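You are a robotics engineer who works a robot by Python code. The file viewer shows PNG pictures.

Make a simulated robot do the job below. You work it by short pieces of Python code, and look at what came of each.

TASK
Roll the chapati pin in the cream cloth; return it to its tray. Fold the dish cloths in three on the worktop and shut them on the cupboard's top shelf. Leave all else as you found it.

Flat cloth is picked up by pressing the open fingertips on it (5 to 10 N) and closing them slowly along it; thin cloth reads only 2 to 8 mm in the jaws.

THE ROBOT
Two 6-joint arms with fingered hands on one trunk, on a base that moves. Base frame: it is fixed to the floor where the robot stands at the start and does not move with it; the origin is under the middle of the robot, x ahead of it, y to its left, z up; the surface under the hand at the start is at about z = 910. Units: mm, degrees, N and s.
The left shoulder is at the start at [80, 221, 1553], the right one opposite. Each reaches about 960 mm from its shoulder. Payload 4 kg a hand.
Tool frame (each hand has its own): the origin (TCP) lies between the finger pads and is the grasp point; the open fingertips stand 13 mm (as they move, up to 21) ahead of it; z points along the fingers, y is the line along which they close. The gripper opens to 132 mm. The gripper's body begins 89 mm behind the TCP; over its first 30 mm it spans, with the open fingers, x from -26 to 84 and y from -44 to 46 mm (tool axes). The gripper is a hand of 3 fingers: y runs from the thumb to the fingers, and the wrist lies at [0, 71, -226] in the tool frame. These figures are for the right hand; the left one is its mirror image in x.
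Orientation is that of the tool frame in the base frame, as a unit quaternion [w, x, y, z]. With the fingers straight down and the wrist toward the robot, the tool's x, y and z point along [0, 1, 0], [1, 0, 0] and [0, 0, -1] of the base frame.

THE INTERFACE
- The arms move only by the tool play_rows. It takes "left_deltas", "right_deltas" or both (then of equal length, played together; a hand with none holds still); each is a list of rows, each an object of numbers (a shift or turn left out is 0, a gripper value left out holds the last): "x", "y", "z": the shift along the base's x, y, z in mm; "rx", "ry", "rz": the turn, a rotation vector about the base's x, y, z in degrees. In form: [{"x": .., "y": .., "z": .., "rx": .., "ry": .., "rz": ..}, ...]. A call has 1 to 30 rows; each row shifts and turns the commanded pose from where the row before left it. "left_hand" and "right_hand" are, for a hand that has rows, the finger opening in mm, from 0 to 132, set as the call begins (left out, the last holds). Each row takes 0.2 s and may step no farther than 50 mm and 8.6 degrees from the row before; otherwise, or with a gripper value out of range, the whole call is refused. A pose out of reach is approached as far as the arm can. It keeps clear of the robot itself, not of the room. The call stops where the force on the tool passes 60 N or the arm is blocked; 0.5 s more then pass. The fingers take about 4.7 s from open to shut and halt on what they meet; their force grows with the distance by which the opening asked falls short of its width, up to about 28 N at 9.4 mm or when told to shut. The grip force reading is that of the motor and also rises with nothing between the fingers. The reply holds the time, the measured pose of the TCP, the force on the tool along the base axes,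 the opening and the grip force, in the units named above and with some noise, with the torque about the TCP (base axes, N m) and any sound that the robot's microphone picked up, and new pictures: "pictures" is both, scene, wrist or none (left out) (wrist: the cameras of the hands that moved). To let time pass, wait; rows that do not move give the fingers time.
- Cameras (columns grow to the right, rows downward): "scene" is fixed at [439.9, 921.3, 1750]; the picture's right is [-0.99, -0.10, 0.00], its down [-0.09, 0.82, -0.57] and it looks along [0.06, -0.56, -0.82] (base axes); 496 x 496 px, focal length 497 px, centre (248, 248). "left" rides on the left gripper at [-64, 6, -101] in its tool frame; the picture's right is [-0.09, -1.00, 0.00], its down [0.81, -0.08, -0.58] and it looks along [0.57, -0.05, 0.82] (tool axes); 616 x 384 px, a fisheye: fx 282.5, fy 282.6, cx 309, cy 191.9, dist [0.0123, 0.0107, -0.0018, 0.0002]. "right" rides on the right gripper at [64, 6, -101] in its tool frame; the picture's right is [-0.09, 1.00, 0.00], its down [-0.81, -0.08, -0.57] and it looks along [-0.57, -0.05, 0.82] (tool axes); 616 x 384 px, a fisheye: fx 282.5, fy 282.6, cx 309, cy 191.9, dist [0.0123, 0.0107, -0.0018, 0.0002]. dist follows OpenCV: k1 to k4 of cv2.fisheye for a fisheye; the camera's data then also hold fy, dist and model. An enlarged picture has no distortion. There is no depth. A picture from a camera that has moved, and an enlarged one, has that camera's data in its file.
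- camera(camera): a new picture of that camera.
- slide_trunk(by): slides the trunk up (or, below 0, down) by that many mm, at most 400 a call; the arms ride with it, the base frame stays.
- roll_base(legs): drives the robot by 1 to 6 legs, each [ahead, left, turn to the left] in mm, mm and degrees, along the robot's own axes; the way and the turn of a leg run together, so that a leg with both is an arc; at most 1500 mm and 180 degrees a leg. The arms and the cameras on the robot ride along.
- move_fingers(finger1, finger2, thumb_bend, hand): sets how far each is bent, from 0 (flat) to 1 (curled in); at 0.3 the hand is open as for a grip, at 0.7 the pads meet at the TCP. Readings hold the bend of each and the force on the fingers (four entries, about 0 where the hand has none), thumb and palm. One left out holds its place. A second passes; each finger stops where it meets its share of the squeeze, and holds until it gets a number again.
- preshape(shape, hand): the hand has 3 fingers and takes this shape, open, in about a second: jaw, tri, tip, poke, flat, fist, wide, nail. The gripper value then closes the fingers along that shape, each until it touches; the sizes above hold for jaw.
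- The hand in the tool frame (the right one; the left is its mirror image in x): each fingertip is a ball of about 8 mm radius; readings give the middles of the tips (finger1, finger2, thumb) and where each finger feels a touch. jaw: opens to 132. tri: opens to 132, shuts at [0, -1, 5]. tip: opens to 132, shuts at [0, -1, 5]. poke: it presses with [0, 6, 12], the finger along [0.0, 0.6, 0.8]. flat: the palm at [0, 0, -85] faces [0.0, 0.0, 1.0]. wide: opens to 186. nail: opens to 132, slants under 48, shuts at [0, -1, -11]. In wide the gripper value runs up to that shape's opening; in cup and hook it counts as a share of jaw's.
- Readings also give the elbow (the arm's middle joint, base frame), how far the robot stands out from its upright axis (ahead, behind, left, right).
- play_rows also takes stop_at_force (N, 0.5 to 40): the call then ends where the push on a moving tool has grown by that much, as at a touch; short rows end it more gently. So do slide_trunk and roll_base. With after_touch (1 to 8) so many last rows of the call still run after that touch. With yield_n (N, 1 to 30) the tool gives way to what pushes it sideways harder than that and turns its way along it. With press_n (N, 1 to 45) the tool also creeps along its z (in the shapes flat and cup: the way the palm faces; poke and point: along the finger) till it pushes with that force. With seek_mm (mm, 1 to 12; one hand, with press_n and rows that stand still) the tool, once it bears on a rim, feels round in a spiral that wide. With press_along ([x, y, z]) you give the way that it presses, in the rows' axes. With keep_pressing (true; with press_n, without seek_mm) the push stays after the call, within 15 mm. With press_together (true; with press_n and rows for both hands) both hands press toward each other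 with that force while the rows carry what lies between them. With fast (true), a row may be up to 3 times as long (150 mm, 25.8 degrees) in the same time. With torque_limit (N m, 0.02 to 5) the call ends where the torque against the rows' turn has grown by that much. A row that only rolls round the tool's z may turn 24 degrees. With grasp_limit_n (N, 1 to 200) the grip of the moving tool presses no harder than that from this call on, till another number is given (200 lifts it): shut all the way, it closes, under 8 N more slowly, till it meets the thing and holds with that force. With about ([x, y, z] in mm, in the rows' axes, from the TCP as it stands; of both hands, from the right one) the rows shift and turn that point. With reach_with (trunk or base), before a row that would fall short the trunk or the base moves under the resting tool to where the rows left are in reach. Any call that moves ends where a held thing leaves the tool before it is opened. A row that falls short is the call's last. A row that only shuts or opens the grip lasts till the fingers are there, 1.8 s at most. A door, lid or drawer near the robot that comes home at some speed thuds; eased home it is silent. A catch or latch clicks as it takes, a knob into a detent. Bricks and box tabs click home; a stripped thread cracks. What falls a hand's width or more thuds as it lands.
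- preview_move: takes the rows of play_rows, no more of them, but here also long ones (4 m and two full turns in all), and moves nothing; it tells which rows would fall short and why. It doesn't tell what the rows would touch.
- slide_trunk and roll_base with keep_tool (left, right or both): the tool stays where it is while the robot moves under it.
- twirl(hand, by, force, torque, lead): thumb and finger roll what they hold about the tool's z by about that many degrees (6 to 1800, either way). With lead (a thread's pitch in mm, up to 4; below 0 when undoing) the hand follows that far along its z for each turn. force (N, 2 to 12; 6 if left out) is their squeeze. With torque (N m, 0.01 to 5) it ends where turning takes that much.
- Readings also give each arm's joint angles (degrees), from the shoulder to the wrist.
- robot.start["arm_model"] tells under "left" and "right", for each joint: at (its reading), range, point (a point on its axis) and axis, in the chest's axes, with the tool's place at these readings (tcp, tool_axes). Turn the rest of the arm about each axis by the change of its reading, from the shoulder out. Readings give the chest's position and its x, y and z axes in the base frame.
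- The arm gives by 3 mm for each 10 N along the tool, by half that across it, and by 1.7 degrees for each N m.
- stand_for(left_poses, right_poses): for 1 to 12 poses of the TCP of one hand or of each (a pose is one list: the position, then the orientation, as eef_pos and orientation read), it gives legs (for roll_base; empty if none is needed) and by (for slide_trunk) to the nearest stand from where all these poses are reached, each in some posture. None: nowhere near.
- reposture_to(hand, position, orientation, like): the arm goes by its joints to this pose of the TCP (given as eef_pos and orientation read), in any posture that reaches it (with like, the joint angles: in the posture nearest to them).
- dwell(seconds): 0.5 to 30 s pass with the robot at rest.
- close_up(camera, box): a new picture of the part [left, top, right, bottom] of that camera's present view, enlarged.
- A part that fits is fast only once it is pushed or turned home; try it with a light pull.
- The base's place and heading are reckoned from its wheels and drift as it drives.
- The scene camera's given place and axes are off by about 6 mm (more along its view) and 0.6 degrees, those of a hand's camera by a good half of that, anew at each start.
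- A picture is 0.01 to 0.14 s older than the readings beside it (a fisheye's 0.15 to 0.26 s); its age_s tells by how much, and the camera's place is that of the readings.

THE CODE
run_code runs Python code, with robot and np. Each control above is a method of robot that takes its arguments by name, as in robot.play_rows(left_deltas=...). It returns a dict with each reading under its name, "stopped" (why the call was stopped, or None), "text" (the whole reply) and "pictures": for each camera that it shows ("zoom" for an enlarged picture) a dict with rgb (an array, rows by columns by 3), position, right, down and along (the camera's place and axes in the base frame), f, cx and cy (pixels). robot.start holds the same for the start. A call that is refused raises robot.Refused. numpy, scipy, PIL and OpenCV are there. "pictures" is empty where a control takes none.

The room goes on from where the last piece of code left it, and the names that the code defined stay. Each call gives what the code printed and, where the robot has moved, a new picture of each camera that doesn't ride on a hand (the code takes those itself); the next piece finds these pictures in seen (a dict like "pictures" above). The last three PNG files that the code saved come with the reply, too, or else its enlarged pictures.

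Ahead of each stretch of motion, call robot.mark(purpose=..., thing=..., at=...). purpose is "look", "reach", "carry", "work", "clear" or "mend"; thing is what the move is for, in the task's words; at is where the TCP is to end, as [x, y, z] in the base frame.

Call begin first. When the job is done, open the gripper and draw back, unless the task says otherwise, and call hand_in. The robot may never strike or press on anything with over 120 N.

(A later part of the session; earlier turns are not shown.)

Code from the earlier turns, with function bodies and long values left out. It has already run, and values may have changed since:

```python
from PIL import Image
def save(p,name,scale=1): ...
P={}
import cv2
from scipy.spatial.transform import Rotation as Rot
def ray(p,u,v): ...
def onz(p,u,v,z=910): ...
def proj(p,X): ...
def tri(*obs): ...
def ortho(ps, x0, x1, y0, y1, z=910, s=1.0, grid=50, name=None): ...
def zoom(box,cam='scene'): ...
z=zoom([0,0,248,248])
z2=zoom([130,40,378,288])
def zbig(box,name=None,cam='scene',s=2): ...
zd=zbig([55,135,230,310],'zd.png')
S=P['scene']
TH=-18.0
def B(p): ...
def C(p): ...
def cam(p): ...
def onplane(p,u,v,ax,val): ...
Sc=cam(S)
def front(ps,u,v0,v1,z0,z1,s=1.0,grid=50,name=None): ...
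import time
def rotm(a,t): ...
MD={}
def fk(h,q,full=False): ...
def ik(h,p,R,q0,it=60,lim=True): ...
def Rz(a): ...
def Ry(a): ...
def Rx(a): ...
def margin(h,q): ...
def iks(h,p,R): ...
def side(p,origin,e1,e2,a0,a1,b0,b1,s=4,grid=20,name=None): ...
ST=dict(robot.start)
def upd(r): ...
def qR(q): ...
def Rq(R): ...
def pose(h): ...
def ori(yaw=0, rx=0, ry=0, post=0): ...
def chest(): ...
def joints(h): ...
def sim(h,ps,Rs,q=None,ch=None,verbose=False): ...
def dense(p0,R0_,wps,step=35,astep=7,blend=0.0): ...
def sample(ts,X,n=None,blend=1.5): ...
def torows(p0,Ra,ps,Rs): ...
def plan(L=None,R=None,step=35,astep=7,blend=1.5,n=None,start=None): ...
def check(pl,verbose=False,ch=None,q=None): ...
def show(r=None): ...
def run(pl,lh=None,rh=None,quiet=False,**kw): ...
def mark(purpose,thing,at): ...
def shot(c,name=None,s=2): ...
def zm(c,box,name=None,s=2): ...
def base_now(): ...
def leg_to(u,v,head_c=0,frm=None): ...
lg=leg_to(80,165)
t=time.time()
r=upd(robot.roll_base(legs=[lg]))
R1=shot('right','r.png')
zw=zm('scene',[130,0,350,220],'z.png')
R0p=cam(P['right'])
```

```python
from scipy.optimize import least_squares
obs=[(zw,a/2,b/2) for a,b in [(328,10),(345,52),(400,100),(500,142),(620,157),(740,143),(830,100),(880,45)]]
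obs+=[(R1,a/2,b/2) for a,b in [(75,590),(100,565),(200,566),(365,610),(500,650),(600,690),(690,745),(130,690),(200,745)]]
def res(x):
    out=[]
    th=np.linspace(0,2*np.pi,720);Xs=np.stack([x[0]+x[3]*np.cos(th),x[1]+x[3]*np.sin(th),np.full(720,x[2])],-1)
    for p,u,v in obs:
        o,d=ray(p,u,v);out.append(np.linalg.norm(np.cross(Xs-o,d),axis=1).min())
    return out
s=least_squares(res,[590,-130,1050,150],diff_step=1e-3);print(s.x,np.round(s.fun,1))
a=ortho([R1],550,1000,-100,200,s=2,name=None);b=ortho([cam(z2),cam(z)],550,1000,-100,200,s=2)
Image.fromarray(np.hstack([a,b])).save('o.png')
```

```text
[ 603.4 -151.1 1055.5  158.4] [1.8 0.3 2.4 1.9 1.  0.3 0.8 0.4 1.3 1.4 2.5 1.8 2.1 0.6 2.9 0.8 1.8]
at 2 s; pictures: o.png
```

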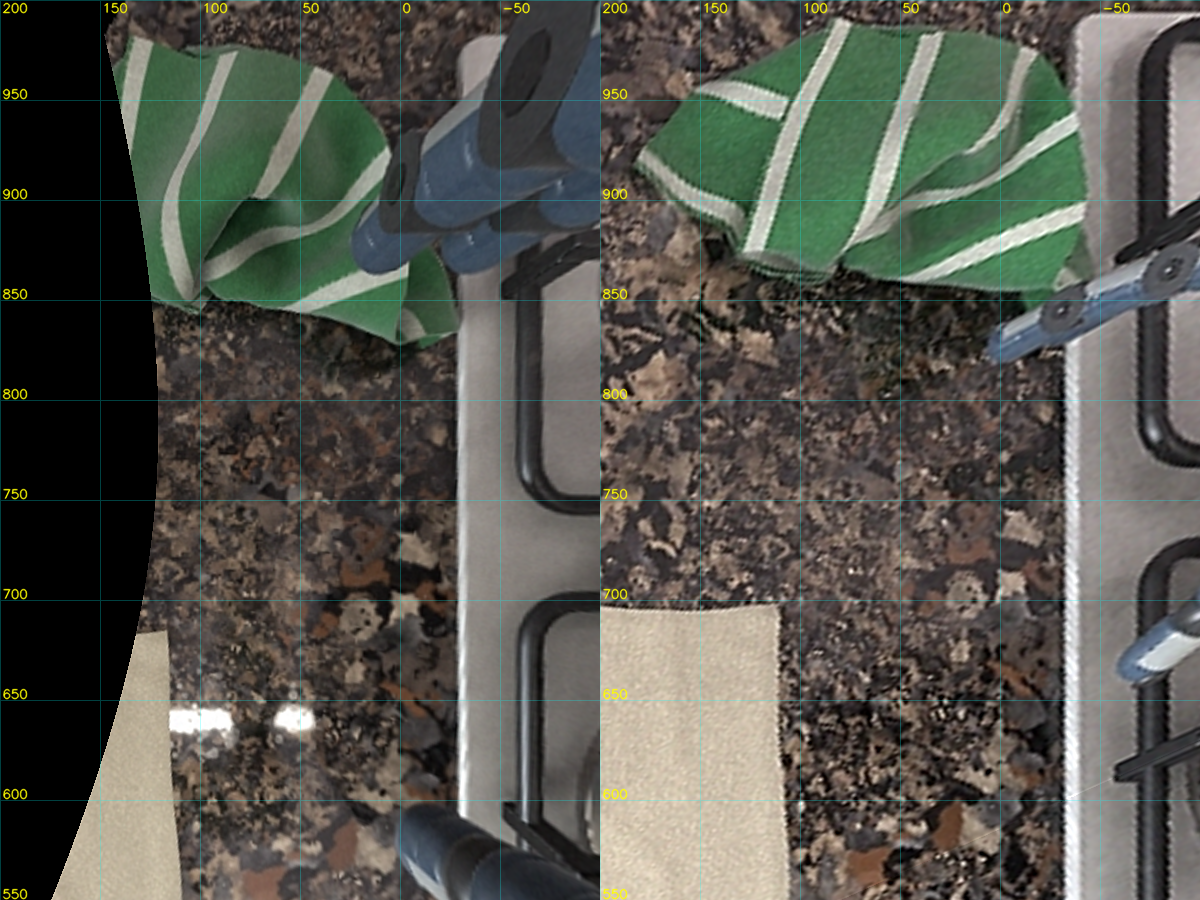

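```python
pl=plan(L=[([450,740,1040],ori(-45)),([590,513,1010],ori(-90))],
        R=[([700,90,1060],ori(35,ry=-8)),([590,70,1170],ori(90)),([430,-100,1220],ori(150))],step=40,astep=8)
check(pl,True)
print(robot.preview_move(left_deltas=pl['left']['rows'],right_deltas=pl['right']['rows'])['text'])
```

```text
[ 332.  902. 1024.] [  64.   31.   65.  -39. -110.  -75.] 0.1 elb [ 255.  590. 1253.] wr [ 403.  901. 1249.]
[ 341.  889. 1025.] [  63.   29.   68.  -39. -110.  -77.] 0.0 elb [ 256.  577. 1245.] wr [ 412.  884. 1251.]
[ 355.  870. 1027.] [  60.   26.   73.  -40. -110.  -81.] 0.0 elb [ 256.  559. 1234.] wr [ 425.  859. 1253.]
[ 369.  851. 1029.] [  58.   24.   78.  -41. -110.  -84.] 0.0 elb [ 256.  542. 1225.] wr [ 438.  833. 1254.]
[ 383.  831. 1031.] [  55.   21.   81.  -41. -109.  -87.] 0.0 elb [ 255.  526. 1218.] wr [ 450.  807. 1256.]
[ 397.  812. 1033.] [  52.   19.   85.  -42. -109.  -90.] 0.0 elb [ 254.  511. 1212.] wr [ 461.  782. 1258.]
[ 412.  793. 1035.] [  49.   17.   88.  -42. -108.  -93.] 0.0 elb [ 253.  497. 1207.] wr [ 473.  757. 1260.]
[ 426.  773. 1037.] [  47.   15.   91.  -42. -107.  -95.] 0.0 elb [ 251.  485. 1202.] wr [ 483.  732. 1262.]
[ 440.  754. 1038.] [  44.   14.   93.  -42. -106.  -98.] 0.0 elb [ 249.  473. 1199.] wr [ 493.  707. 1264.]
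[ 454.  733. 1038.] [  40.   12.   95.  -42. -106.  -99.] 0.0 elb [ 247.  462. 1196.] wr [ 503.  682. 1264.]
[ 468.  711. 1036.] [  37.   11.   97.  -42. -105. -100.] 0.0 elb [ 245.  452. 1193.] wr [ 513.  656. 1262.]
[ 482.  689. 1033.] [  34.   10.   98.  -41. -104. -101.] 0.0 elb [ 242.  442. 1191.] wr [ 522.  631. 1259.]
[ 495.  666. 1030.] [  30.    9.   99.  -41. -103. -102.] 0.0 elb [ 241.  434. 1189.] wr [ 531.  606. 1256.]
[ 509.  644. 1027.] [  27.    8.   99.  -41. -102. -102.] 0.0 elb [ 239.  427. 1188.] wr [ 540.  581. 1253.]
[ 523.  622. 1024.] [  23.    8.   99.  -41. -102. -103.] 0.0 elb [ 239.  421. 1187.] wr [ 549.  556. 1250.]
[ 537.  599. 1021.] [  20.    8.   99.  -41. -101. -103.] 0.0 elb [ 240.  415. 1187.] wr [ 558.  532. 1247.]
[ 550.  577. 1018.] [  16.    8.   98.  -41. -100. -103.] 0.0 elb [ 241.  410. 1187.] wr [ 566.  508. 1244.]
[ 564.  555. 1016.] [  13.    8.   98.  -40.  -98. -104.] 0.0 elb [ 244.  406. 1187.] wr [ 574.  485. 1241.]
[ 578.  533. 1013.] [  10.    8.   96.  -40.  -97. -104.] 0.0 elb [ 248.  402. 1188.] wr [ 583.  462. 1238.]
[ 587.  518. 1011.] [   8.    9.   96.  -40.  -96. -105.] 0.0 elb [ 251.  399. 1189.] wr [ 588.  448. 1236.]
[ 590.  513. 1010.] [   7.    9.   95.  -40.  -96. -105.] 0.0 elb [ 252.  398. 1189.] wr [ 590.  442. 1236.]
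left rows 21 maxerr 0.1 margin [ 43.  74.  48. 122.   5.  67.] qend [   7.    9.   95.  -40.  -96. -105.] dq 5 minelbow z 1187 minwrist z 1236
[ 734.   49. 1027.] [  -9.   55.   22.    5. -115.    8.] 5.1 elb [ 484.   -1. 1369.] wr [ 803.   54. 1253.]
[ 727.   58. 1034.] [ -11.   48.   37.    1. -115.    3.] 43.2 elb [ 459.    4. 1332.] wr [ 789.   72. 1264.]
[ 719.   67. 1042.] [ -13.   44.   47.   -4. -115.   -4.] 65.8 elb [ 439.   11. 1309.] wr [ 772.   91. 1276.]
[ 711.   77. 1049.] [ -15.   40.   55.  -10. -115.  -12.] 79.1 elb [ 421.   17. 1292.] wr [ 753.  110. 1288.]
[ 703.   86. 1058.] [ -17.   37.   62.  -15. -115.  -20.] 86.5 elb [ 405.   22. 1279.] wr [ 733.  126. 1298.]
[ 690.   88. 1070.] [ -19.   35.   69.  -21. -115.  -29.] 98.0 elb [ 391.   24. 1267.] wr [ 714.  136. 1312.]
[ 675.   85. 1085.] [ -20.   33.   76.  -27. -115.  -41.] 110.5 elb [ 379.   24. 1258.] wr [ 695.  141. 1329.]
[ 659.   83. 1101.] [ -21.   31.   82.  -33. -115.  -52.] 116.4 elb [ 368.   25. 1250.] wr [ 676.  145. 1344.]
[ 644.   80. 1116.] [ -22.   29.   87.  -39. -115.  -64.] 116.9 elb [ 357.   25. 1243.] wr [ 657.  148. 1358.]
[ 629.   77. 1131.] [ -23.   27.   92.  -44. -115.  -75.] 113.4 elb [ 347.   24. 1237.] wr [ 638.  150. 1371.]
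[ 613.   74. 1147.] [ -24.   25.   97.  -49. -115.  -86.] 107.5 elb [ 338.   24. 1231.] wr [ 619.  150. 1384.]
[ 598.   71. 1162.] [ -25.   24.  102.  -52. -115.  -96.] 100.0 elb [ 328.   22. 1226.] wr [ 599.  148. 1397.]
[ 580.   59. 1173.] [ -25.   21.  109.  -54. -115. -105.] 87.1 elb [ 313.   14. 1216.] wr [ 574.  135. 1406.]
[ 559.   37. 1180.] [ -23.   16.  116.  -53. -115. -114.] 68.7 elb [ 291.    0. 1205.] wr [ 544.  110. 1410.]
[ 538.   15. 1186.] [ -21.   12.  124.  -51. -115. -122.] 50.2 elb [ 268.  -14. 1195.] wr [ 515.   84. 1414.]
[ 518.   -7. 1193.] [ -19.    8.  131.  -48. -115. -130.] 32.2 elb [ 245.  -27. 1187.] wr [ 485.   57. 1419.]
[ 497.  -29. 1199.] [ -16.    4.  137.  -44. -115. -138.] 15.2 elb [ 222.  -38. 1182.] wr [ 457.   29. 1425.]
[ 476.  -51. 1206.] [ -12.    0.  143.  -38. -115. -146.] 0.0 elb [ 200.  -48. 1179.] wr [ 428.    1. 1431.]
[ 455.  -73. 1212.] [  -7.   -3.  147.  -30. -112. -154.] 9.4 elb [ 178.  -54. 1177.] wr [ 408.  -27. 1432.]
[ 437.  -93. 1218.] [  -0.   -6.  147.  -22. -111. -162.] 36.7 elb [ 159.  -56. 1176.] wr [ 403.  -54. 1419.]
[ 430. -100. 1220.] [   2.   -7.  147.  -19. -110. -165.] 46.3 elb [ 152.  -56. 1176.] wr [ 401.  -66. 1414.]
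right rows 21 maxerr 116.9 margin [ 82.  59.   0. 110.   0.   7.] qend [   2.   -7.  147.  -19. -110. -165.] dq 15 minelbow z 1176 minwrist z 1253
right hand would fall short: row 1, 2, 3, 4, 5, 6, 7, 8, 9, 10, 11, 12, 13, 14, 15, 16, 17, 18, 19, 20, 21 (row 1: joint 5 at its end (1 is at the shoulder); short by 4.0 mm and 2.0 degrees; no clear posture reaches the last pose from here; it does with the base -71.0 mm ahead and 71.0 to the left; it does with the tool turned by [-20.0, 22.0, 0.0] degrees about the base axes; with reach_with the robot looks for a place from which the rows are in reach)
left fingertips at the last pose, as now bent (base frame): [[685.0, 239.0, 1005.0], [708.0, 231.0, 1005.0], [743.0, 377.0, 1006.0]]
right fingertips at the last pose, as now bent (base frame): [[318.0, -181.0, 1216.0], [335.0, -165.0, 1216.0], [426.0, -283.0, 1217.0]]
at 2 s; pictures: scene
```

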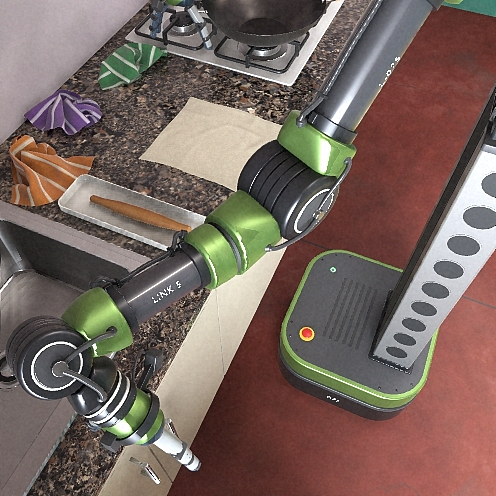

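```python
print('wok handle root',onz(zw,885/2,8/2,1050),onz(zw,945/2,0,1070), tri((zw,912/2,2),(R0p,180/2,737/2)))
def fkc(h,q,ch=None):
    cp,cR=ch if ch is not None else chest()
    p,R=fk(h,q);return cR@p+cp,cR@R
def ikc(h,p,R,q0=None,ch=None):
    cp,cR=ch if ch is not None else chest()
    return ik(h,cR.T@(np.array(p,float)-cp),cR.T@R,joints(h) if q0 is None else q0,100)
def jway(h,qa,qb,n=8,ch=None):
    return [fkc(h,np.array(qa)+(np.array(qb)-np.array(qa))*i/n,ch) for i in range(1,n+1)]
qp,e=ikc('right',[460,-90,1150],ori(150,ry=-20),[0,0,120,-20,-80,-150]);print(qp,e)
qm,e=ikc('right',[740,100,1100],ori(60,ry=-25),[-15,30,70,-20,-100,-50]);print(qm,e)
wR=jway('right',joints('right'),qm,5)+jway('right',qm,qp,8)
pl=plan(L=[([450,740,1040],ori(-45)),([590,513,1010],ori(-90))],R=wR,step=40,astep=8)
check({'right':pl['right']},True)
def tips(h,p,R,w=132):
    sx=1 if h=='right' else -1
    y=w/2+8
    return np.array([p+R@np.array(t) for t in([12*sx,y,5],[-12*sx,y,5],[0,-y,4],[64*sx,6,-101])])
for p,R in zip(pl['right']['ps'],pl['right']['Rs']):
    T=tips('right',p,R);print(np.round(np.hypot(T[:,0]-595,T[:,1]+147)-158),np.round(T[:,2]))
print(robot.preview_move(left_deltas=pl['left']['rows'],right_deltas=pl['right']['rows'])['text'])
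```

```text
wok handle root [ 457.9 -214.7 1050. ] [ 420.6 -201.2 1070. ] (array([ 445.8, -223.8, 1054.1]), array([3.2, 3.2]))
[  -0.4  -29.6  147.   -21.4  -64.8 -146.3] 13.748962617346061
[ -22.6   30.6   77.3  -35.7 -115.   -43.1] 3.4769283031125076
[ 740.   48. 1025.] [  -9.   59.   14.    4. -111.    7.] 0.1 elb [ 495.   -0. 1391.] wr [ 806.   52. 1252.]
[ 748.   54. 1027.] [ -11.   53.   27.    1. -115.    3.] 0.0 elb [ 475.    4. 1357.] wr [ 799.   66. 1257.]
[ 755.   61. 1030.] [ -12.   49.   34.   -4. -115.   -3.] 3.4 elb [ 462.    9. 1338.] wr [ 790.   81. 1263.]
[ 761.   70. 1035.] [ -14.   47.   41.   -9. -115.   -9.] 3.3 elb [ 449.   15. 1323.] wr [ 779.   96. 1270.]
[ 765.   78. 1043.] [ -15.   44.   47.  -14. -115.  -15.] 3.0 elb [ 436.   20. 1308.] wr [ 766.  111. 1277.]
[ 765.   85. 1053.] [ -17.   41.   54.  -19. -115.  -22.] 2.6 elb [ 421.   24. 1294.] wr [ 750.  125. 1286.]
[ 761.   92. 1066.] [ -19.   38.   61.  -24. -115.  -28.] 2.3 elb [ 405.   27. 1279.] wr [ 730.  139. 1295.]
[ 754.   97. 1081.] [ -20.   34.   69.  -29. -115.  -35.] 2.0 elb [ 387.   29. 1265.] wr [ 706.  150. 1306.]
[ 743.   98. 1094.] [ -22.   31.   76.  -34. -115.  -43.] 0.0 elb [ 367.   28. 1250.] wr [ 681.  155. 1315.]
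[ 728.   90. 1088.] [ -21.   26.   83.  -35. -112.  -51.] 0.0 elb [ 346.   16. 1234.] wr [ 659.  138. 1308.]
[ 710.   77. 1075.] [ -19.   21.   88.  -34. -107.  -59.] 0.0 elb [ 322.    1. 1218.] wr [ 637.  113. 1297.]
[ 690.   63. 1066.] [ -17.   16.   94.  -33. -103.  -67.] 0.0 elb [ 295.  -13. 1204.] wr [ 613.   89. 1288.]
[ 667.   48. 1059.] [-16.  11. 100. -31. -99. -76.] 0.0 elb [ 267.  -26. 1193.] wr [ 587.   65. 1281.]
[ 642.   32. 1056.] [-14.   6. 105. -30. -95. -84.] 0.0 elb [ 238.  -37. 1185.] wr [ 559.   44. 1277.]
[ 616.   15. 1057.] [-12.   2. 111. -29. -91. -93.] 0.0 elb [ 207.  -46. 1179.] wr [ 529.   24. 1276.]
[ 590.   -2. 1060.] [ -10.   -3.  117.  -28.  -87. -102.] 0.0 elb [ 175.  -54. 1177.] wr [ 498.    6. 1278.]
[ 563.  -19. 1067.] [  -8.   -8.  123.  -27.  -83. -110.] 0.0 elb [ 142.  -59. 1177.] wr [ 466.  -10. 1283.]
[ 536.  -36. 1078.] [  -7.  -13.  129.  -26.  -78. -119.] 0.0 elb [ 110.  -62. 1180.] wr [ 433.  -24. 1291.]
[ 511.  -53. 1092.] [  -5.  -18.  134.  -24.  -74. -127.] 0.0 elb [  78.  -64. 1185.] wr [ 401.  -36. 1301.]
[ 487.  -70. 1111.] [  -3.  -23.  140.  -23.  -70. -136.] 0.0 elb [  46.  -63. 1194.] wr [ 368.  -45. 1314.]
[ 466.  -85. 1130.] [  -1.  -28.  145.  -22.  -66. -143.] 0.0 elb [  19.  -60. 1204.] wr [ 340.  -52. 1327.]
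[ 458.  -90. 1138.] [  -0.  -30.  147.  -21.  -65. -146.] 0.0 elb [   8.  -58. 1208.] wr [ 329.  -55. 1332.]
right rows 22 maxerr 3.4 margin [ 85.  36.   0. 129.   0.  26.] qend [  -0.  -30.  147.  -21.  -65. -146.] dq 13 minelbow z 1177 minwrist z 1252
[145. 130.  47. 140.] [1021. 1022. 1019. 1126.]
[159. 146.  48. 143.] [1027. 1028. 1017. 1127.]
[173. 162.  51. 145.] [1035. 1036. 1016. 1128.]
[186. 176.  55. 147.] [1044. 1045. 1018. 1131.]
[196. 188.  59. 148.] [1053. 1056. 1023. 1134.]
[203. 198.  62. 147.] [1065. 1069. 1031. 1140.]
[207. 203.  63. 144.] [1077. 1083. 1043. 1147.]
[207. 205.  62. 139.] [1091. 1098. 1059. 1156.]
[202. 201.  57. 129.] [1102. 1110. 1073. 1164.]
[186. 187.  44. 106.] [1096. 1104. 1067. 1158.]
[164. 167.  26.  77.] [1084. 1092. 1054. 1146.]
[141. 145.   7.  49.] [1074. 1082. 1045. 1137.]
[117. 122. -13.  23.] [1067. 1075. 1039. 1131.]
[ 93.  99. -33.   1.] [1063. 1071. 1038. 1128.]
[ 72.  78. -54. -14.] [1060. 1068. 1041. 1128.]
[ 56.  61. -73. -21.] [1060. 1068. 1048. 1132.]
[ 44.  49. -91. -20.] [1063. 1071. 1060. 1141.]
[  39.   43. -103.  -11.] [1068. 1076. 1075. 1153.]
[  41.   42. -106.    4.] [1077. 1084. 1095. 1170.]
[ 47.  47. -98.  22.] [1090. 1096. 1120. 1191.]
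[ 56.  55. -86.  39.] [1105. 1109. 1145. 1213.]
[ 60.  59. -81.  46.] [1111. 1114. 1154. 1222.]
right hand would fall short: row 2, 4, 5, 6, 7, 8, 9, 10, 11, 12, 13, 14, 15, 16, 17, 18, 19, 20, 21, 22 (row 2: joint 5 at its end (1 is at the shoulder); short by 4.0 mm and 4.0 degrees; no clear posture reaches the last pose from here; it does with the base -71.0 mm ahead and 71.0 to the left; it does with the tool turned by [-11.0, -10.0, -2.0] degrees about the base axes; with reach_with the robot looks for a place from which the rows are in reach)
left fingertips at the last pose, as now bent (base frame): [[685.0, 238.0, 1006.0], [708.0, 231.0, 1006.0], [743.0, 376.0, 1007.0]]
right fingertips at the last pose, as now bent (base frame): [[352.0, -182.0, 1112.0], [369.0, -166.0, 1116.0], [454.0, -282.0, 1156.0]]
at 2 s; pictures: scene
```

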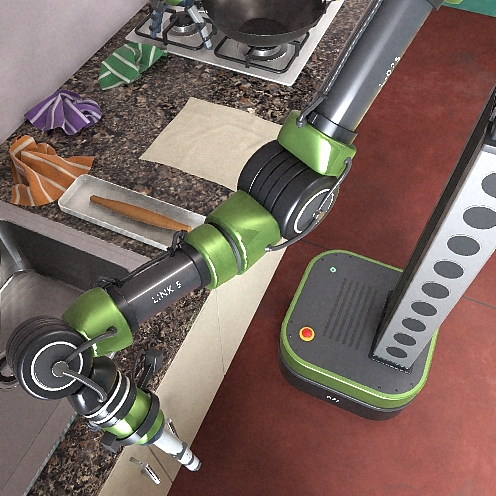

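```python
def fkv(h,Q):
    m=MD[h];N=len(Q);R=np.tile(np.eye(3),(N,1,1));t=np.zeros((N,3));pts=[]
    for i in range(6):
        p=R@m['pt'][i]+t;a=R@m['ax'][i];pts.append(p)
        Ri=Rot.from_rotvec(a*np.radians(Q[:,i]-m['at'][i])[:,None]).as_matrix()
        R=Ri@R;t=np.einsum('nij,nj->ni',Ri,t-p)+p
    return R@m['tcp']+t,R@m['R'],np.stack(pts,1)
def spheres(h,Q,w=132,ch=None):
    cp,cR=ch if ch is not None else chest()
    p,R,pts=fkv(h,np.atleast_2d(Q));p=p@cR.T+cp;R=cR@R;pts=pts@cR.T+cp
    sx=1 if h=='right' else -1;y=w/2+8;ym=30+w*0.24
    loc=np.array([[12*sx,y,5,9],[-12*sx,y,5,9],[0,-y,4,9],[0,ym,-45,22],[0,-ym,-48,13],[0,0,-115,46],[64*sx,6,-105,22],[0,26,-172,48],[0,71,-226,72]])
    X=p[:,None]+np.einsum('nij,kj->nki',R,loc[:,:3]);r=list(loc[:,3])
    ex=[pts[:,4]*.67+pts[:,3]*.33,pts[:,4]*.33+pts[:,3]*.67,pts[:,3],pts[:,2],pts[:,2]*.67+pts[:,1]*.33,pts[:,2]*.33+pts[:,1]*.67]
    X=np.concatenate([X,np.stack(ex,1)],1);r+=[48,48,55,78,52,52]
    return X,np.array(r,float),p,R
def sdbox(X,lo,hi):
    lo=np.array(lo,float);hi=np.array(hi,float);d=np.abs(X-(lo+hi)/2)-(hi-lo)/2
    return np.linalg.norm(np.maximum(d,0),axis=-1)+np.minimum(d.max(-1),0)
def sdcap(X,a,b,r):
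    a=np.array(a,float);b=np.array(b,float);t=np.clip((X-a)@(b-a)/((b-a)@(b-a)),0,1)
    return np.linalg.norm(X-a-t[...,None]*(b-a),axis=-1)-r
def sdcyl(X,c,r,z0,z1):
    d=np.stack([np.hypot(X[...,0]-c[0],X[...,1]-c[1])-r,np.abs(X[...,2]-(z0+z1)/2)-(z1-z0)/2],-1)
    return np.linalg.norm(np.maximum(d,0),axis=-1)+np.minimum(d.max(-1),0)
OBS={'counter':lambda X:sdbox(X,[388,-650,0],[1100,2500,910]),
     'wall':lambda X:1018-X[...,0],
     'wok':lambda X:sdcyl(X,[595,-147],160,985,1058),
     'wokh':lambda X:sdcap(X,[450,-220,1054],[250,-325,1110],20),
     'wokl':lambda X:sdcap(X,[750,-110,1060],[765,-50,1060],25),
     'hob':lambda X:sdbox(X,[495,-620,900],[985,-45,968]),
     'tray':lambda X:sdbox(X,[415,462,900],[775,568,935])}
def clear(h,Q,w=132,ch=None,skip=()):
    X,r,_,_=spheres(h,Q,w,ch)
    return {k:(f(X)-r) for k,f in OBS.items() if k not in skip}
def optpath(h,qa,qb,w=132,n=14,gap=35,ch=None,skip=(),other=None,init=None,wt=None):
    qa=np.array(qa,float);qb=np.array(qb,float)
    Q0=np.linspace(qa,qb,n+1) if init is None else init
    rng=MD[h]['rng']
    ramp=np.minimum(1,np.minimum(np.arange(n+1),np.arange(n+1)[::-1])/2.0)
    def f(x):
        Q=np.vstack([qa,x.reshape(-1,6),qb])
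        X,r,p,R=spheres(h,Q,w,ch)
        dp=np.diff(p,axis=0);dr=np.degrees(Rot.from_matrix(R[1:]@R[:-1].transpose(0,2,1)).as_rotvec())
        o=[dp.ravel()/10,dr.ravel()/2,np.diff(dp,axis=0).ravel()/5,np.diff(dr,axis=0).ravel()/1.0,np.diff(Q,axis=0).ravel()/4]
        mg=np.minimum(Q-rng[:,0],rng[:,1]-Q);lim=np.array([5,5,10,5,4,4])*ramp[:,None]
        o.append(np.maximum(0,lim-mg)[1:-1].ravel()*8)
        for k,fo in OBS.items():
            if k not in skip:o.append(np.maximum(0,gap*ramp[:,None]-(fo(X)-r))[1:-1].ravel())
        if other is not None:
            Xo,ro=other;d=np.linalg.norm(X[:,:,None]-Xo[:,None],axis=-1)-r[:,None]-ro[None]
            o.append(np.maximum(0,gap-d.min(-1))[1:-1].ravel())
        return np.concatenate(o)
    s=least_squares(f,Q0[1:-1].ravel(),max_nfev=60)
    Q=np.vstack([qa,s.x.reshape(-1,6),qb])
    _,_,p,R=spheres(h,Q,w,ch)
    # remove the small model error at the start
    return [(p[i],R[i]) for i in range(1,n+1)],Q
def report(pl,w={'left':132,'right':132},ch=None):
    XS={}
    N=len(next(iter(pl.values()))['rows'])
    for h in('left','right'):
        Q=pl[h]['sim']['q'] if h in pl else np.tile(joints(h),(N,1))
        XS[h]=spheres(h,Q,w[h],ch)
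        if h in pl: print(h,{k:int(v.min()) for k,v in clear(h,Q,w[h],ch).items()})
    d=np.linalg.norm(XS['left'][0][:,:,None]-XS['right'][0][:,None],axis=-1)-XS['left'][1][:,None]-XS['right'][1][None]
    print('arm-arm',int(d.min()),np.unravel_index(d.argmin(),d.shape))
def prev(pl):
    N=len(next(iter(pl.values()))['rows'])
    print(robot.preview_move(**{h+'_deltas':d['rows'][:30] for h,d in pl.items()})['text'].split('\n'+('left' if 'left' in pl else 'right')+' fingertips')[0])
qp,e=ikc('right',[350,-40,990],ori(150),[0,-20,120,-20,-80,-150]);print(qp,e)
t=time.time();wR,Q=optpath('right',joints('right'),qp,w=100,gap=40);print(time.time()-t)
pl=plan(L=[([450,740,1040],ori(-45)),([590,513,1010],ori(-90))],R=wR,step=40,astep=8)
check({'left':pl['left']});check({'right':pl['right']},True);report(pl);prev(pl)
```

```text
[ -21.6  -38.6  131.5  -32.8  -69.  -122.7] 0.09176960732336242
3.675899028778076
left rows 21 maxerr 0.1 margin [ 43.  74.  48. 122.   5.  67.] qend [   7.    9.   95.  -40.  -96. -105.] dq 5 minelbow z 1187 minwrist z 1236
[ 736.   49. 1021.] [  -9.   60.   11.    5. -110.    7.] 0.8 elb [ 498.    1. 1397.] wr [ 803.   52. 1247.]
[ 734.   57. 1011.] [ -11.   62.    3.    1. -104.    2.] 0.0 elb [ 503.   11. 1413.] wr [ 794.   67. 1239.]
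[ 731.   66. 1000.] [-12. 124.   2. -14.  -3.  11.] 1255.9 elb [ 442.    7. 1795.] wr [ 734.   72. 1965.]
[728.  76. 990.] [-18.  73.   2.  24. 115.  24.] 697.3 elb [ 511.   58. 1480.] wr [ 816.  157. 1356.]
[722.  85. 982.] [-16.  44.  36. 164. 112. 163.] 26.6 elb [ 437.   23. 1311.] wr [ 755.  115. 1216.]
[714.  94. 977.] [-17.  40.  43. 164. 111. 157.] 6.2 elb [ 418.   26. 1291.] wr [ 736.  128. 1210.]
[702. 102. 974.] [-19.  36.  50. 162. 111. 150.] 0.0 elb [ 396.   27. 1272.] wr [ 715.  139. 1207.]
[686. 110. 972.] [-21.  31.  57. 158. 111. 143.] 0.0 elb [ 372.   26. 1253.] wr [ 690.  149. 1205.]
[665. 116. 972.] [-23.  27.  65. 155. 111. 137.] 0.0 elb [ 345.   23. 1235.] wr [ 661.  157. 1204.]
[640. 121. 971.] [-25.  22.  72. 152. 111. 130.] 0.0 elb [ 316.   17. 1219.] wr [ 628.  163. 1204.]
[611. 123. 971.] [-27.  16.  80. 150. 110. 124.] 0.0 elb [ 286.    9. 1204.] wr [ 592.  166. 1203.]
[579. 123. 971.] [-29.  11.  87. 148. 109. 117.] 0.0 elb [ 255.   -3. 1192.] wr [ 554.  166. 1202.]
[547. 119. 971.] [-31.   5.  94. 146. 107. 111.] 0.0 elb [ 223.  -18. 1184.] wr [ 516.  161. 1201.]
[514. 110. 971.] [-33.  -0. 100. 145. 105. 105.] 0.0 elb [ 190.  -37. 1178.] wr [ 478.  151. 1201.]
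[482.  97. 972.] [-34.  -6. 107. 144. 102.  99.] 0.0 elb [ 158.  -58. 1176.] wr [ 441.  136. 1202.]
[451.  80. 974.] [-35. -12. 113. 143.  98.  93.] 0.0 elb [ 126.  -81. 1179.] wr [ 406.  117. 1203.]
[423.  58. 977.] [-35. -18. 118. 143.  94.  87.] 0.0 elb [  93. -104. 1185.] wr [ 374.   94. 1205.]
[397.  31. 980.] [-33. -25. 123. 143.  88.  80.] 0.0 elb [  58. -124. 1197.] wr [ 345.   66. 1208.]
[375.   0. 984.] [-30. -31. 127. 144.  81.  71.] 0.0 elb [  21. -137. 1212.] wr [ 319.   35. 1212.]
[357. -29. 989.] [-24. -37. 130. 146.  72.  62.] 0.0 elb [ -16. -137. 1230.] wr [ 297.    6. 1215.]
[350. -40. 990.] [-22. -39. 131. 147.  69.  57.] 0.0 elb [ -30. -133. 1237.] wr [ 289.   -5. 1216.]
right rows 21 maxerr 1255.9 margin [72.  0.  0.  0.  0.  9.] qend [-22. -39. 131. 147.  69.  57.] dq 140 minelbow z 1176 minwrist z 1201
left {'counter': 85, 'wall': 356, 'wok': 392, 'wokh': 564, 'wokl': 454, 'hob': 465, 'tray': 63}
right {'counter': 37, 'wall': 74, 'wok': 19, 'wokh': 124, 'wokl': 57, 'hob': 42, 'tray': 257}
arm-arm 191 (np.int64(15), np.int64(12), np.int64(8))
every row is in reach
at 2 s; pictures: scene
```

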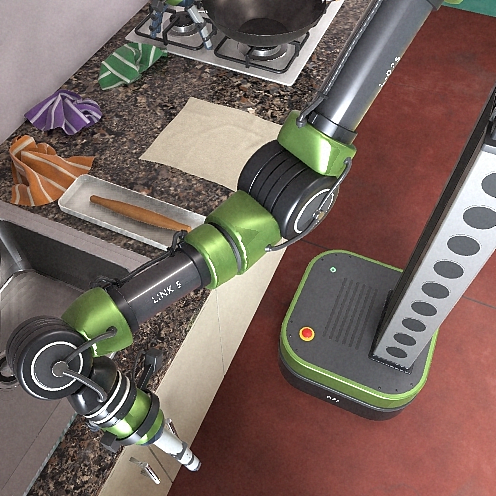

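```python
for h in('left','right'):
    p,R=fkc(h,joints(h));pm,Rm=pose(h);print(h,pm-p,np.degrees(Rot.from_matrix(Rm@R.T).as_rotvec()))
q0=joints('right')
qm,e=ikc('right',[700,95,1010],ori(40,ry=-12),[-16,38,50,-15,-110,-25]);print(qm,e)
w1=jway('right',q0,qm,5)
w2,Q=optpath('right',qm,qp,w=100,gap=45,n=10)
off=pose('right')[0]-fkc('right',q0)[0]
wR=[(p+off*max(0,1-i/8),R) for i,(p,R) in enumerate(w1+w2)]
pl=plan(L=[([450,740,1040],ori(-45)),([590,513,1010],ori(-90))],R=wR,step=40,astep=8)
check({'left':pl['left']});check({'right':pl['right']},True);report(pl,{'left':60,'right':100});prev(pl)
```

```text
left [ 3.3  1.5 -2.3] [-0.1  0.2  0. ]
right [ 3.1  2.5 -1.4] [-0.1  0.1 -0. ]
[ -19.6   33.2   60.2  -18.7 -115.   -22.9] 24.36486659598486
left rows 21 maxerr 0.1 margin [ 43.  74.  48. 122.   5.  67.] qend [   7.    9.   95.  -40.  -96. -105.] dq 5 minelbow z 1187 minwrist z 1236
[ 738.   50. 1022.] [  -9.   59.   12.    5. -110.    7.] 0.5 elb [ 496.    1. 1394.] wr [ 804.   53. 1249.]
[ 741.   60. 1015.] [ -11.   53.   25.    1. -113.    3.] 0.0 elb [ 475.    7. 1357.] wr [ 794.   71. 1245.]
[ 741.   71. 1010.] [ -13.   48.   33.   -3. -114.   -3.] 0.1 elb [ 456.   13. 1331.] wr [ 779.   90. 1242.]
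[ 738.   81. 1007.] [ -15.   44.   41.   -8. -114.   -9.] 0.0 elb [ 436.   19. 1308.] wr [ 762.  107. 1241.]
[ 732.   91. 1006.] [ -17.   39.   49.  -12. -115.  -15.] 0.0 elb [ 415.   22. 1287.] wr [ 741.  123. 1240.]
[ 722.  100. 1007.] [ -19.   35.   57.  -17. -115.  -21.] 0.0 elb [ 392.   24. 1267.] wr [ 716.  137. 1241.]
[ 703.  108. 1002.] [ -21.   30.   64.  -21. -114.  -27.] 0.0 elb [ 364.   23. 1247.] wr [ 685.  148. 1235.]
[677. 116. 993.] [ -23.   25.   71.  -24. -113.  -33.] 0.0 elb [ 335.   19. 1228.] wr [ 651.  155. 1225.]
[649. 123. 986.] [ -25.   19.   78.  -26. -112.  -40.] 0.0 elb [ 305.   13. 1212.] wr [ 615.  161. 1217.]
[619. 127. 982.] [ -27.   14.   84.  -29. -110.  -46.] 0.0 elb [ 275.    4. 1200.] wr [ 580.  163. 1212.]
[588. 127. 979.] [ -29.    9.   90.  -31. -109.  -52.] 0.0 elb [ 245.   -8. 1190.] wr [ 544.  163. 1209.]
[556. 124. 978.] [ -31.    4.   96.  -32. -107.  -59.] 0.0 elb [ 216.  -22. 1182.] wr [ 508.  158. 1207.]
[524. 117. 977.] [ -33.   -1.  102.  -34. -105.  -65.] 0.0 elb [ 187.  -38. 1178.] wr [ 474.  150. 1206.]
[493. 107. 977.] [ -34.   -6.  107.  -35. -103.  -71.] 0.0 elb [ 159.  -57. 1176.] wr [ 441.  138. 1206.]
[463.  92. 978.] [ -35.  -11.  112.  -36. -100.  -78.] 0.0 elb [ 131.  -77. 1178.] wr [ 410.  122. 1206.]
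[436.  74. 979.] [-36. -17. 117. -36. -96. -84.] 0.0 elb [ 103.  -98. 1183.] wr [ 381.  104. 1207.]
[410.  53. 981.] [-35. -22. 121. -36. -92. -91.] 0.0 elb [  75. -117. 1191.] wr [ 354.   82. 1209.]
[389.  27. 983.] [-33. -27. 125. -36. -86. -99.] 0.0 elb [  45. -133. 1202.] wr [ 332.   57. 1211.]
[371.  -2. 986.] [ -29.  -32.  128.  -35.  -79. -108.] 0.0 elb [  13. -140. 1216.] wr [ 312.   30. 1213.]
[356. -30. 989.] [ -24.  -37.  131.  -34.  -72. -118.] 0.0 elb [ -18. -137. 1231.] wr [ 295.    5. 1215.]
[350. -40. 990.] [ -22.  -39.  131.  -33.  -69. -123.] 0.0 elb [ -30. -133. 1237.] wr [ 289.   -5. 1216.]
right rows 21 maxerr 0.5 margin [ 71.  27.  10. 128.   0.  49.] qend [ -22.  -39.  131.  -33.  -69. -123.] dq 13 minelbow z 1176 minwrist z 1206
left {'counter': 85, 'wall': 356, 'wok': 392, 'wokh': 564, 'wokl': 454, 'hob': 465, 'tray': 60}
right {'counter': 45, 'wall': 141, 'wok': 39, 'wokh': 129, 'wokl': 58, 'hob': 63, 'tray': 270}
arm-arm 192 (np.int64(15), np.int64(12), np.int64(8))
every row is in reach
at 2 s; pictures: scene
```

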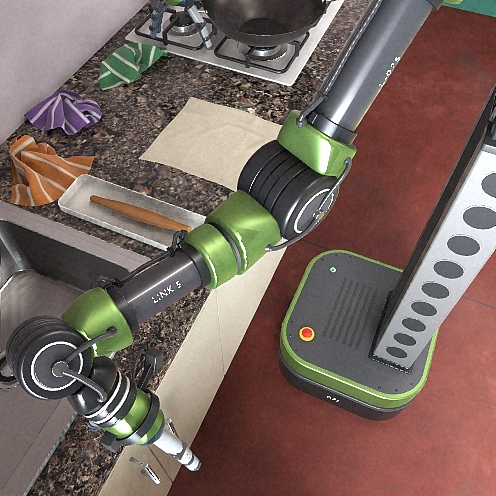

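```python
mark('reach','chapati pin',[590,513,1010])
t=time.time();r=run(pl,lh=48,rh=60);print(time.time()-t)
L2=shot('left','l.png');R2=shot('right','r.png')
ortho([L2],380,900,280,680,z=910,s=2,name='o.png');
```

```text
left [ 589.7  512.5 1010.1] z [-0.0, -0.0, -1.0] y [0.0, -1.0, 0.0] F [ 1.4  2.7 -1.8] w 47.6 gf 0.1 q [   7.    8.   96.  -40.  -96. -105.]
right [348.2 -40.5 990.4] z [-0.0, 0.0, -1.0] y [-0.87, 0.5, 0.0] F [-4.3 -4.1  5.9] w 60.2 gf 0.1 q [ -22.  -39.  132.  -33.  -69. -123.]
t 7.9 chest [  81.6  165.  1553.2] {}
10.138026237487793
at 8 s; pictures: scene, l.png, r.png, o.png
```

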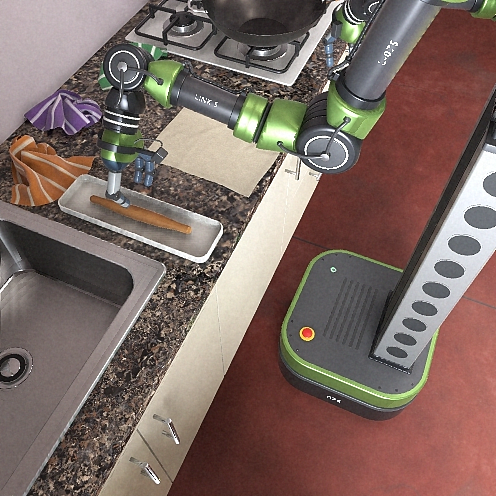

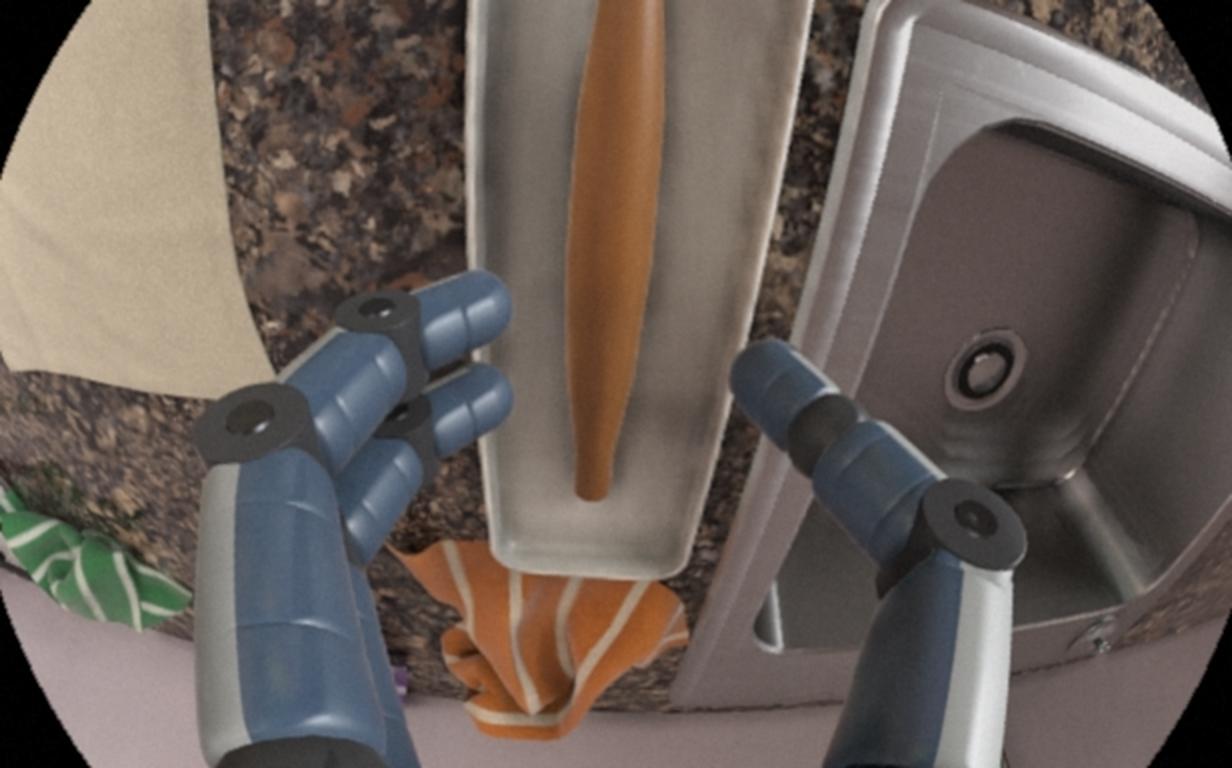

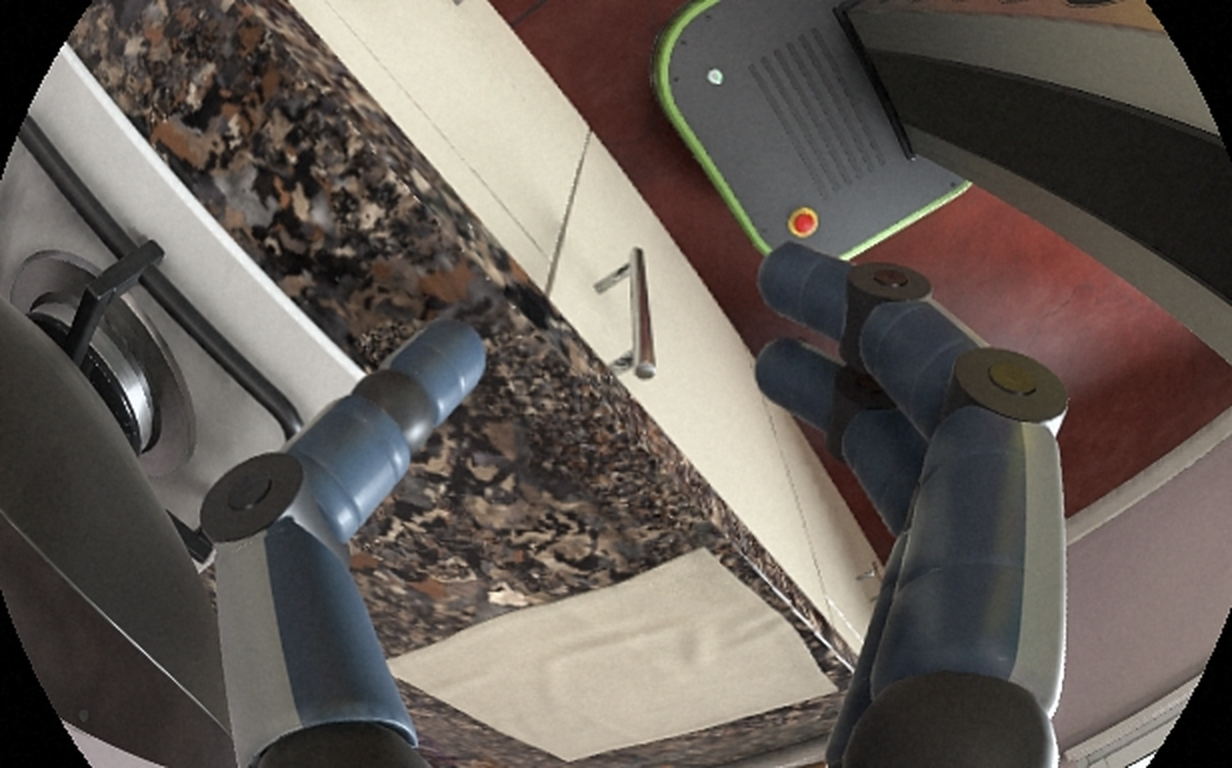

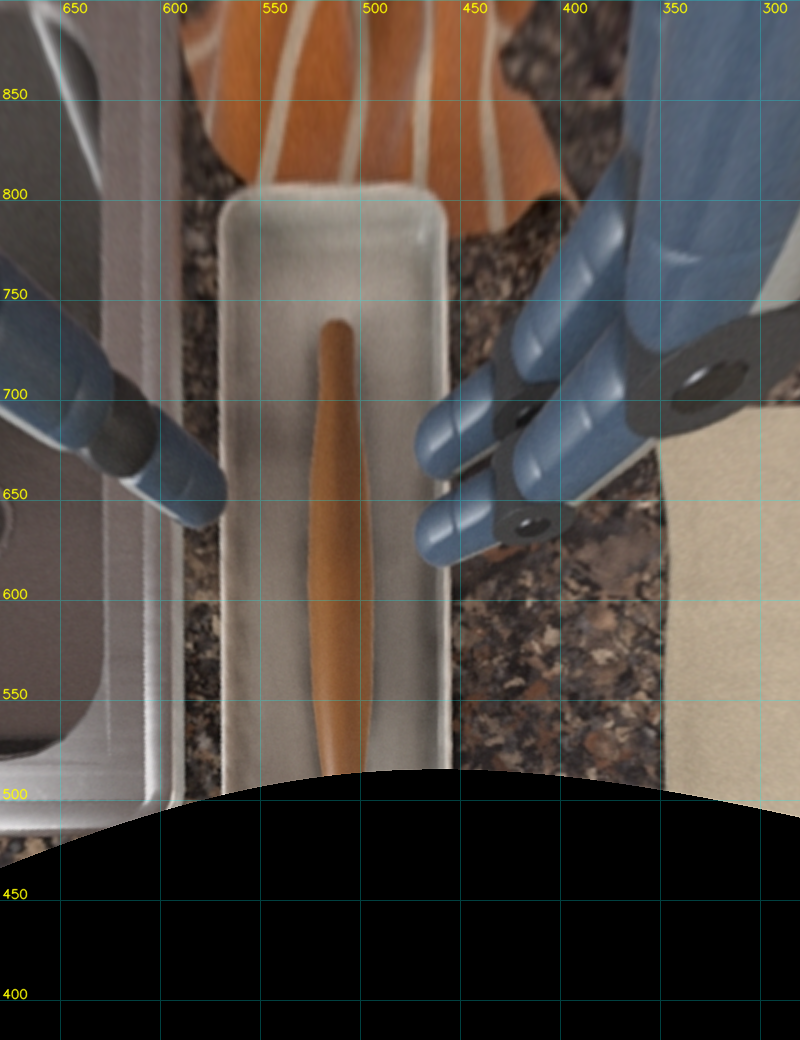

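```python
# store views with the tool pose for calibration
def toolpose_of(p,h):
    # recover tool pose from nominal camera pose
    sx=1 if h=='right' else -1
    return None
VIEWS=[('scene',Sc),('scene',cam(z)),('scene',cam(z2)),('scene',cam(zd)),('scene',zw),('right',R0p),('right',R1),('right',R2),('left',L2)]
def corr(p,c):
    # c: rotvec(3, deg) and shift(3) in camera axes
    M=np.stack([p['right'],p['down'],p['along']],1)
    M2=M@Rot.from_rotvec(np.radians(c[:3])).as_matrix()
    q=dict(p);q['right'],q['down'],q['along']=M2.T;q['position']=p['position']+M@c[3:]
    return q
def match(pa,pb,box=(395,1000,-30,590),s=1.5,win=45,rad=25,z=910,minsc=0.72):
    x0,x1,y0,y1=box
    A=cv2.cvtColor(ortho(pa,*box,z=z,s=s,grid=0),cv2.COLOR_RGB2GRAY);Bm=cv2.cvtColor(ortho(pb,*box,z=z,s=s,grid=0),cv2.COLOR_RGB2GRAY)
    A=cv2.GaussianBlur(A,(0,0),1.5);Bm=cv2.GaussianBlur(Bm,(0,0),1.5)
    w=int(win*s/2);r=int(rad*s);out=[]
    for i in range(w+r,A.shape[0]-w-r,int(30*s)):
        for j in range(w+r,A.shape[1]-w-r,int(30*s)):
            T=A[i-w:i+w,j-w:j+w]
            if T.min()==0 or T.std()<8 or np.median(T)>110 or T.max()>215: continue
            Sx=Bm[i-w-r:i+w+r,j-w-r:j+w+r]
            res=cv2.matchTemplate(Sx,T,cv2.TM_CCOEFF_NORMED);k=np.unravel_index(res.argmax(),res.shape)
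            if res.max()<minsc or min(k)==0 or max(k)==2*r: continue
            r2=res.copy();r2[max(0,k[0]-6):k[0]+7,max(0,k[1]-6):k[1]+7]=0
            if r2.max()>res.max()-0.15: continue
            f=lambda a,b,c:(a-c)/(2*(a-2*b+c))
            di=k[0]-r+f(*res[k[0]-1:k[0]+2,k[1]]);dj=k[1]-r+f(*res[k[0],k[1]-1:k[1]+2])
            out.append((proj(pa,[x1-i/s,y1-j/s,z])[0],proj(pb,[x1-(i+di)/s,y1-(j+dj)/s,z])[0],np.array([x1-i/s,y1-j/s,-di/s,-dj/s])))
    return out
MT=[]
for i,(ha,pa) in enumerate(VIEWS):
    for j,(hb,pb) in enumerate(VIEWS):
        if j>i and hb!='scene' and i>0:
            m=match(pa,pb)
            if m: print(i,j,len(m),np.median([a[2] for a in m],0));MT+=[(i,j,a[0],a[1]) for a in m]
for h,p in(('left',L2),('right',R2)):
    pp,RR=pose(h);T=np.array(ST[h+'_fingertips'])@RR.T+pp
    im=cv2.resize(p['rgb'].astype(np.uint8),None,fx=2,fy=2,interpolation=cv2.INTER_CUBIC)
    for X in T:
        uv=proj(p,X)[0]*2+0.5;d=np.linalg.norm(X-p['position']);cv2.circle(im,tuple(int(a) for a in uv),int(2*282*8/d),(255,0,0),1)
    Image.fromarray(im[200:500,400:900]).resize((1000,600)).save(h+'_t.png')
```

```text
1 5 36 [758.3  93.3 -11.4  -2.2]
1 6 17 [743.3  63.3 -11.5   3.3]
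1 7 10 [548.3 393.3 -10.6  -0.8]
1 8 29 [773.3 183.3  -3.8  -5.5]
2 5 43 [683.3  63.3 -10.8  -2.1]
2 6 32 [653.3  63.3 -10.6   2.7]
2 7 20 [503.3  63.3  -9.7  -0.9]
2 8 21 [743.3 183.3  -3.8  -5.5]
3 7 8 [533.3 408.3 -10.4  -0.9]
3 8 8 [593.3 393.3  -7.4  -3. ]
4 5 39 [713.3  63.3 -10.9  -2.2]
4 6 27 [683.3  63.3 -10.9   2.8]
4 7 16 [503.3  63.3  -9.7  -1. ]
4 8 21 [743.3 183.3  -3.7  -5.7]
5 6 27 [593.3  63.3  -0.1   4.6]
5 7 13 [503.3  63.3  -0.7   1.1]
5 8 15 [773.3 153.3   8.7  -4.6]
6 7 15 [503.3  63.3  -0.6  -3. ]
6 8 1 [743.3  93.3   9.6 -11.8]
7 8 8 [578.3 393.3   3.8  -2.5]
at 8 s; pictures: left_t.png, right_t.png
```

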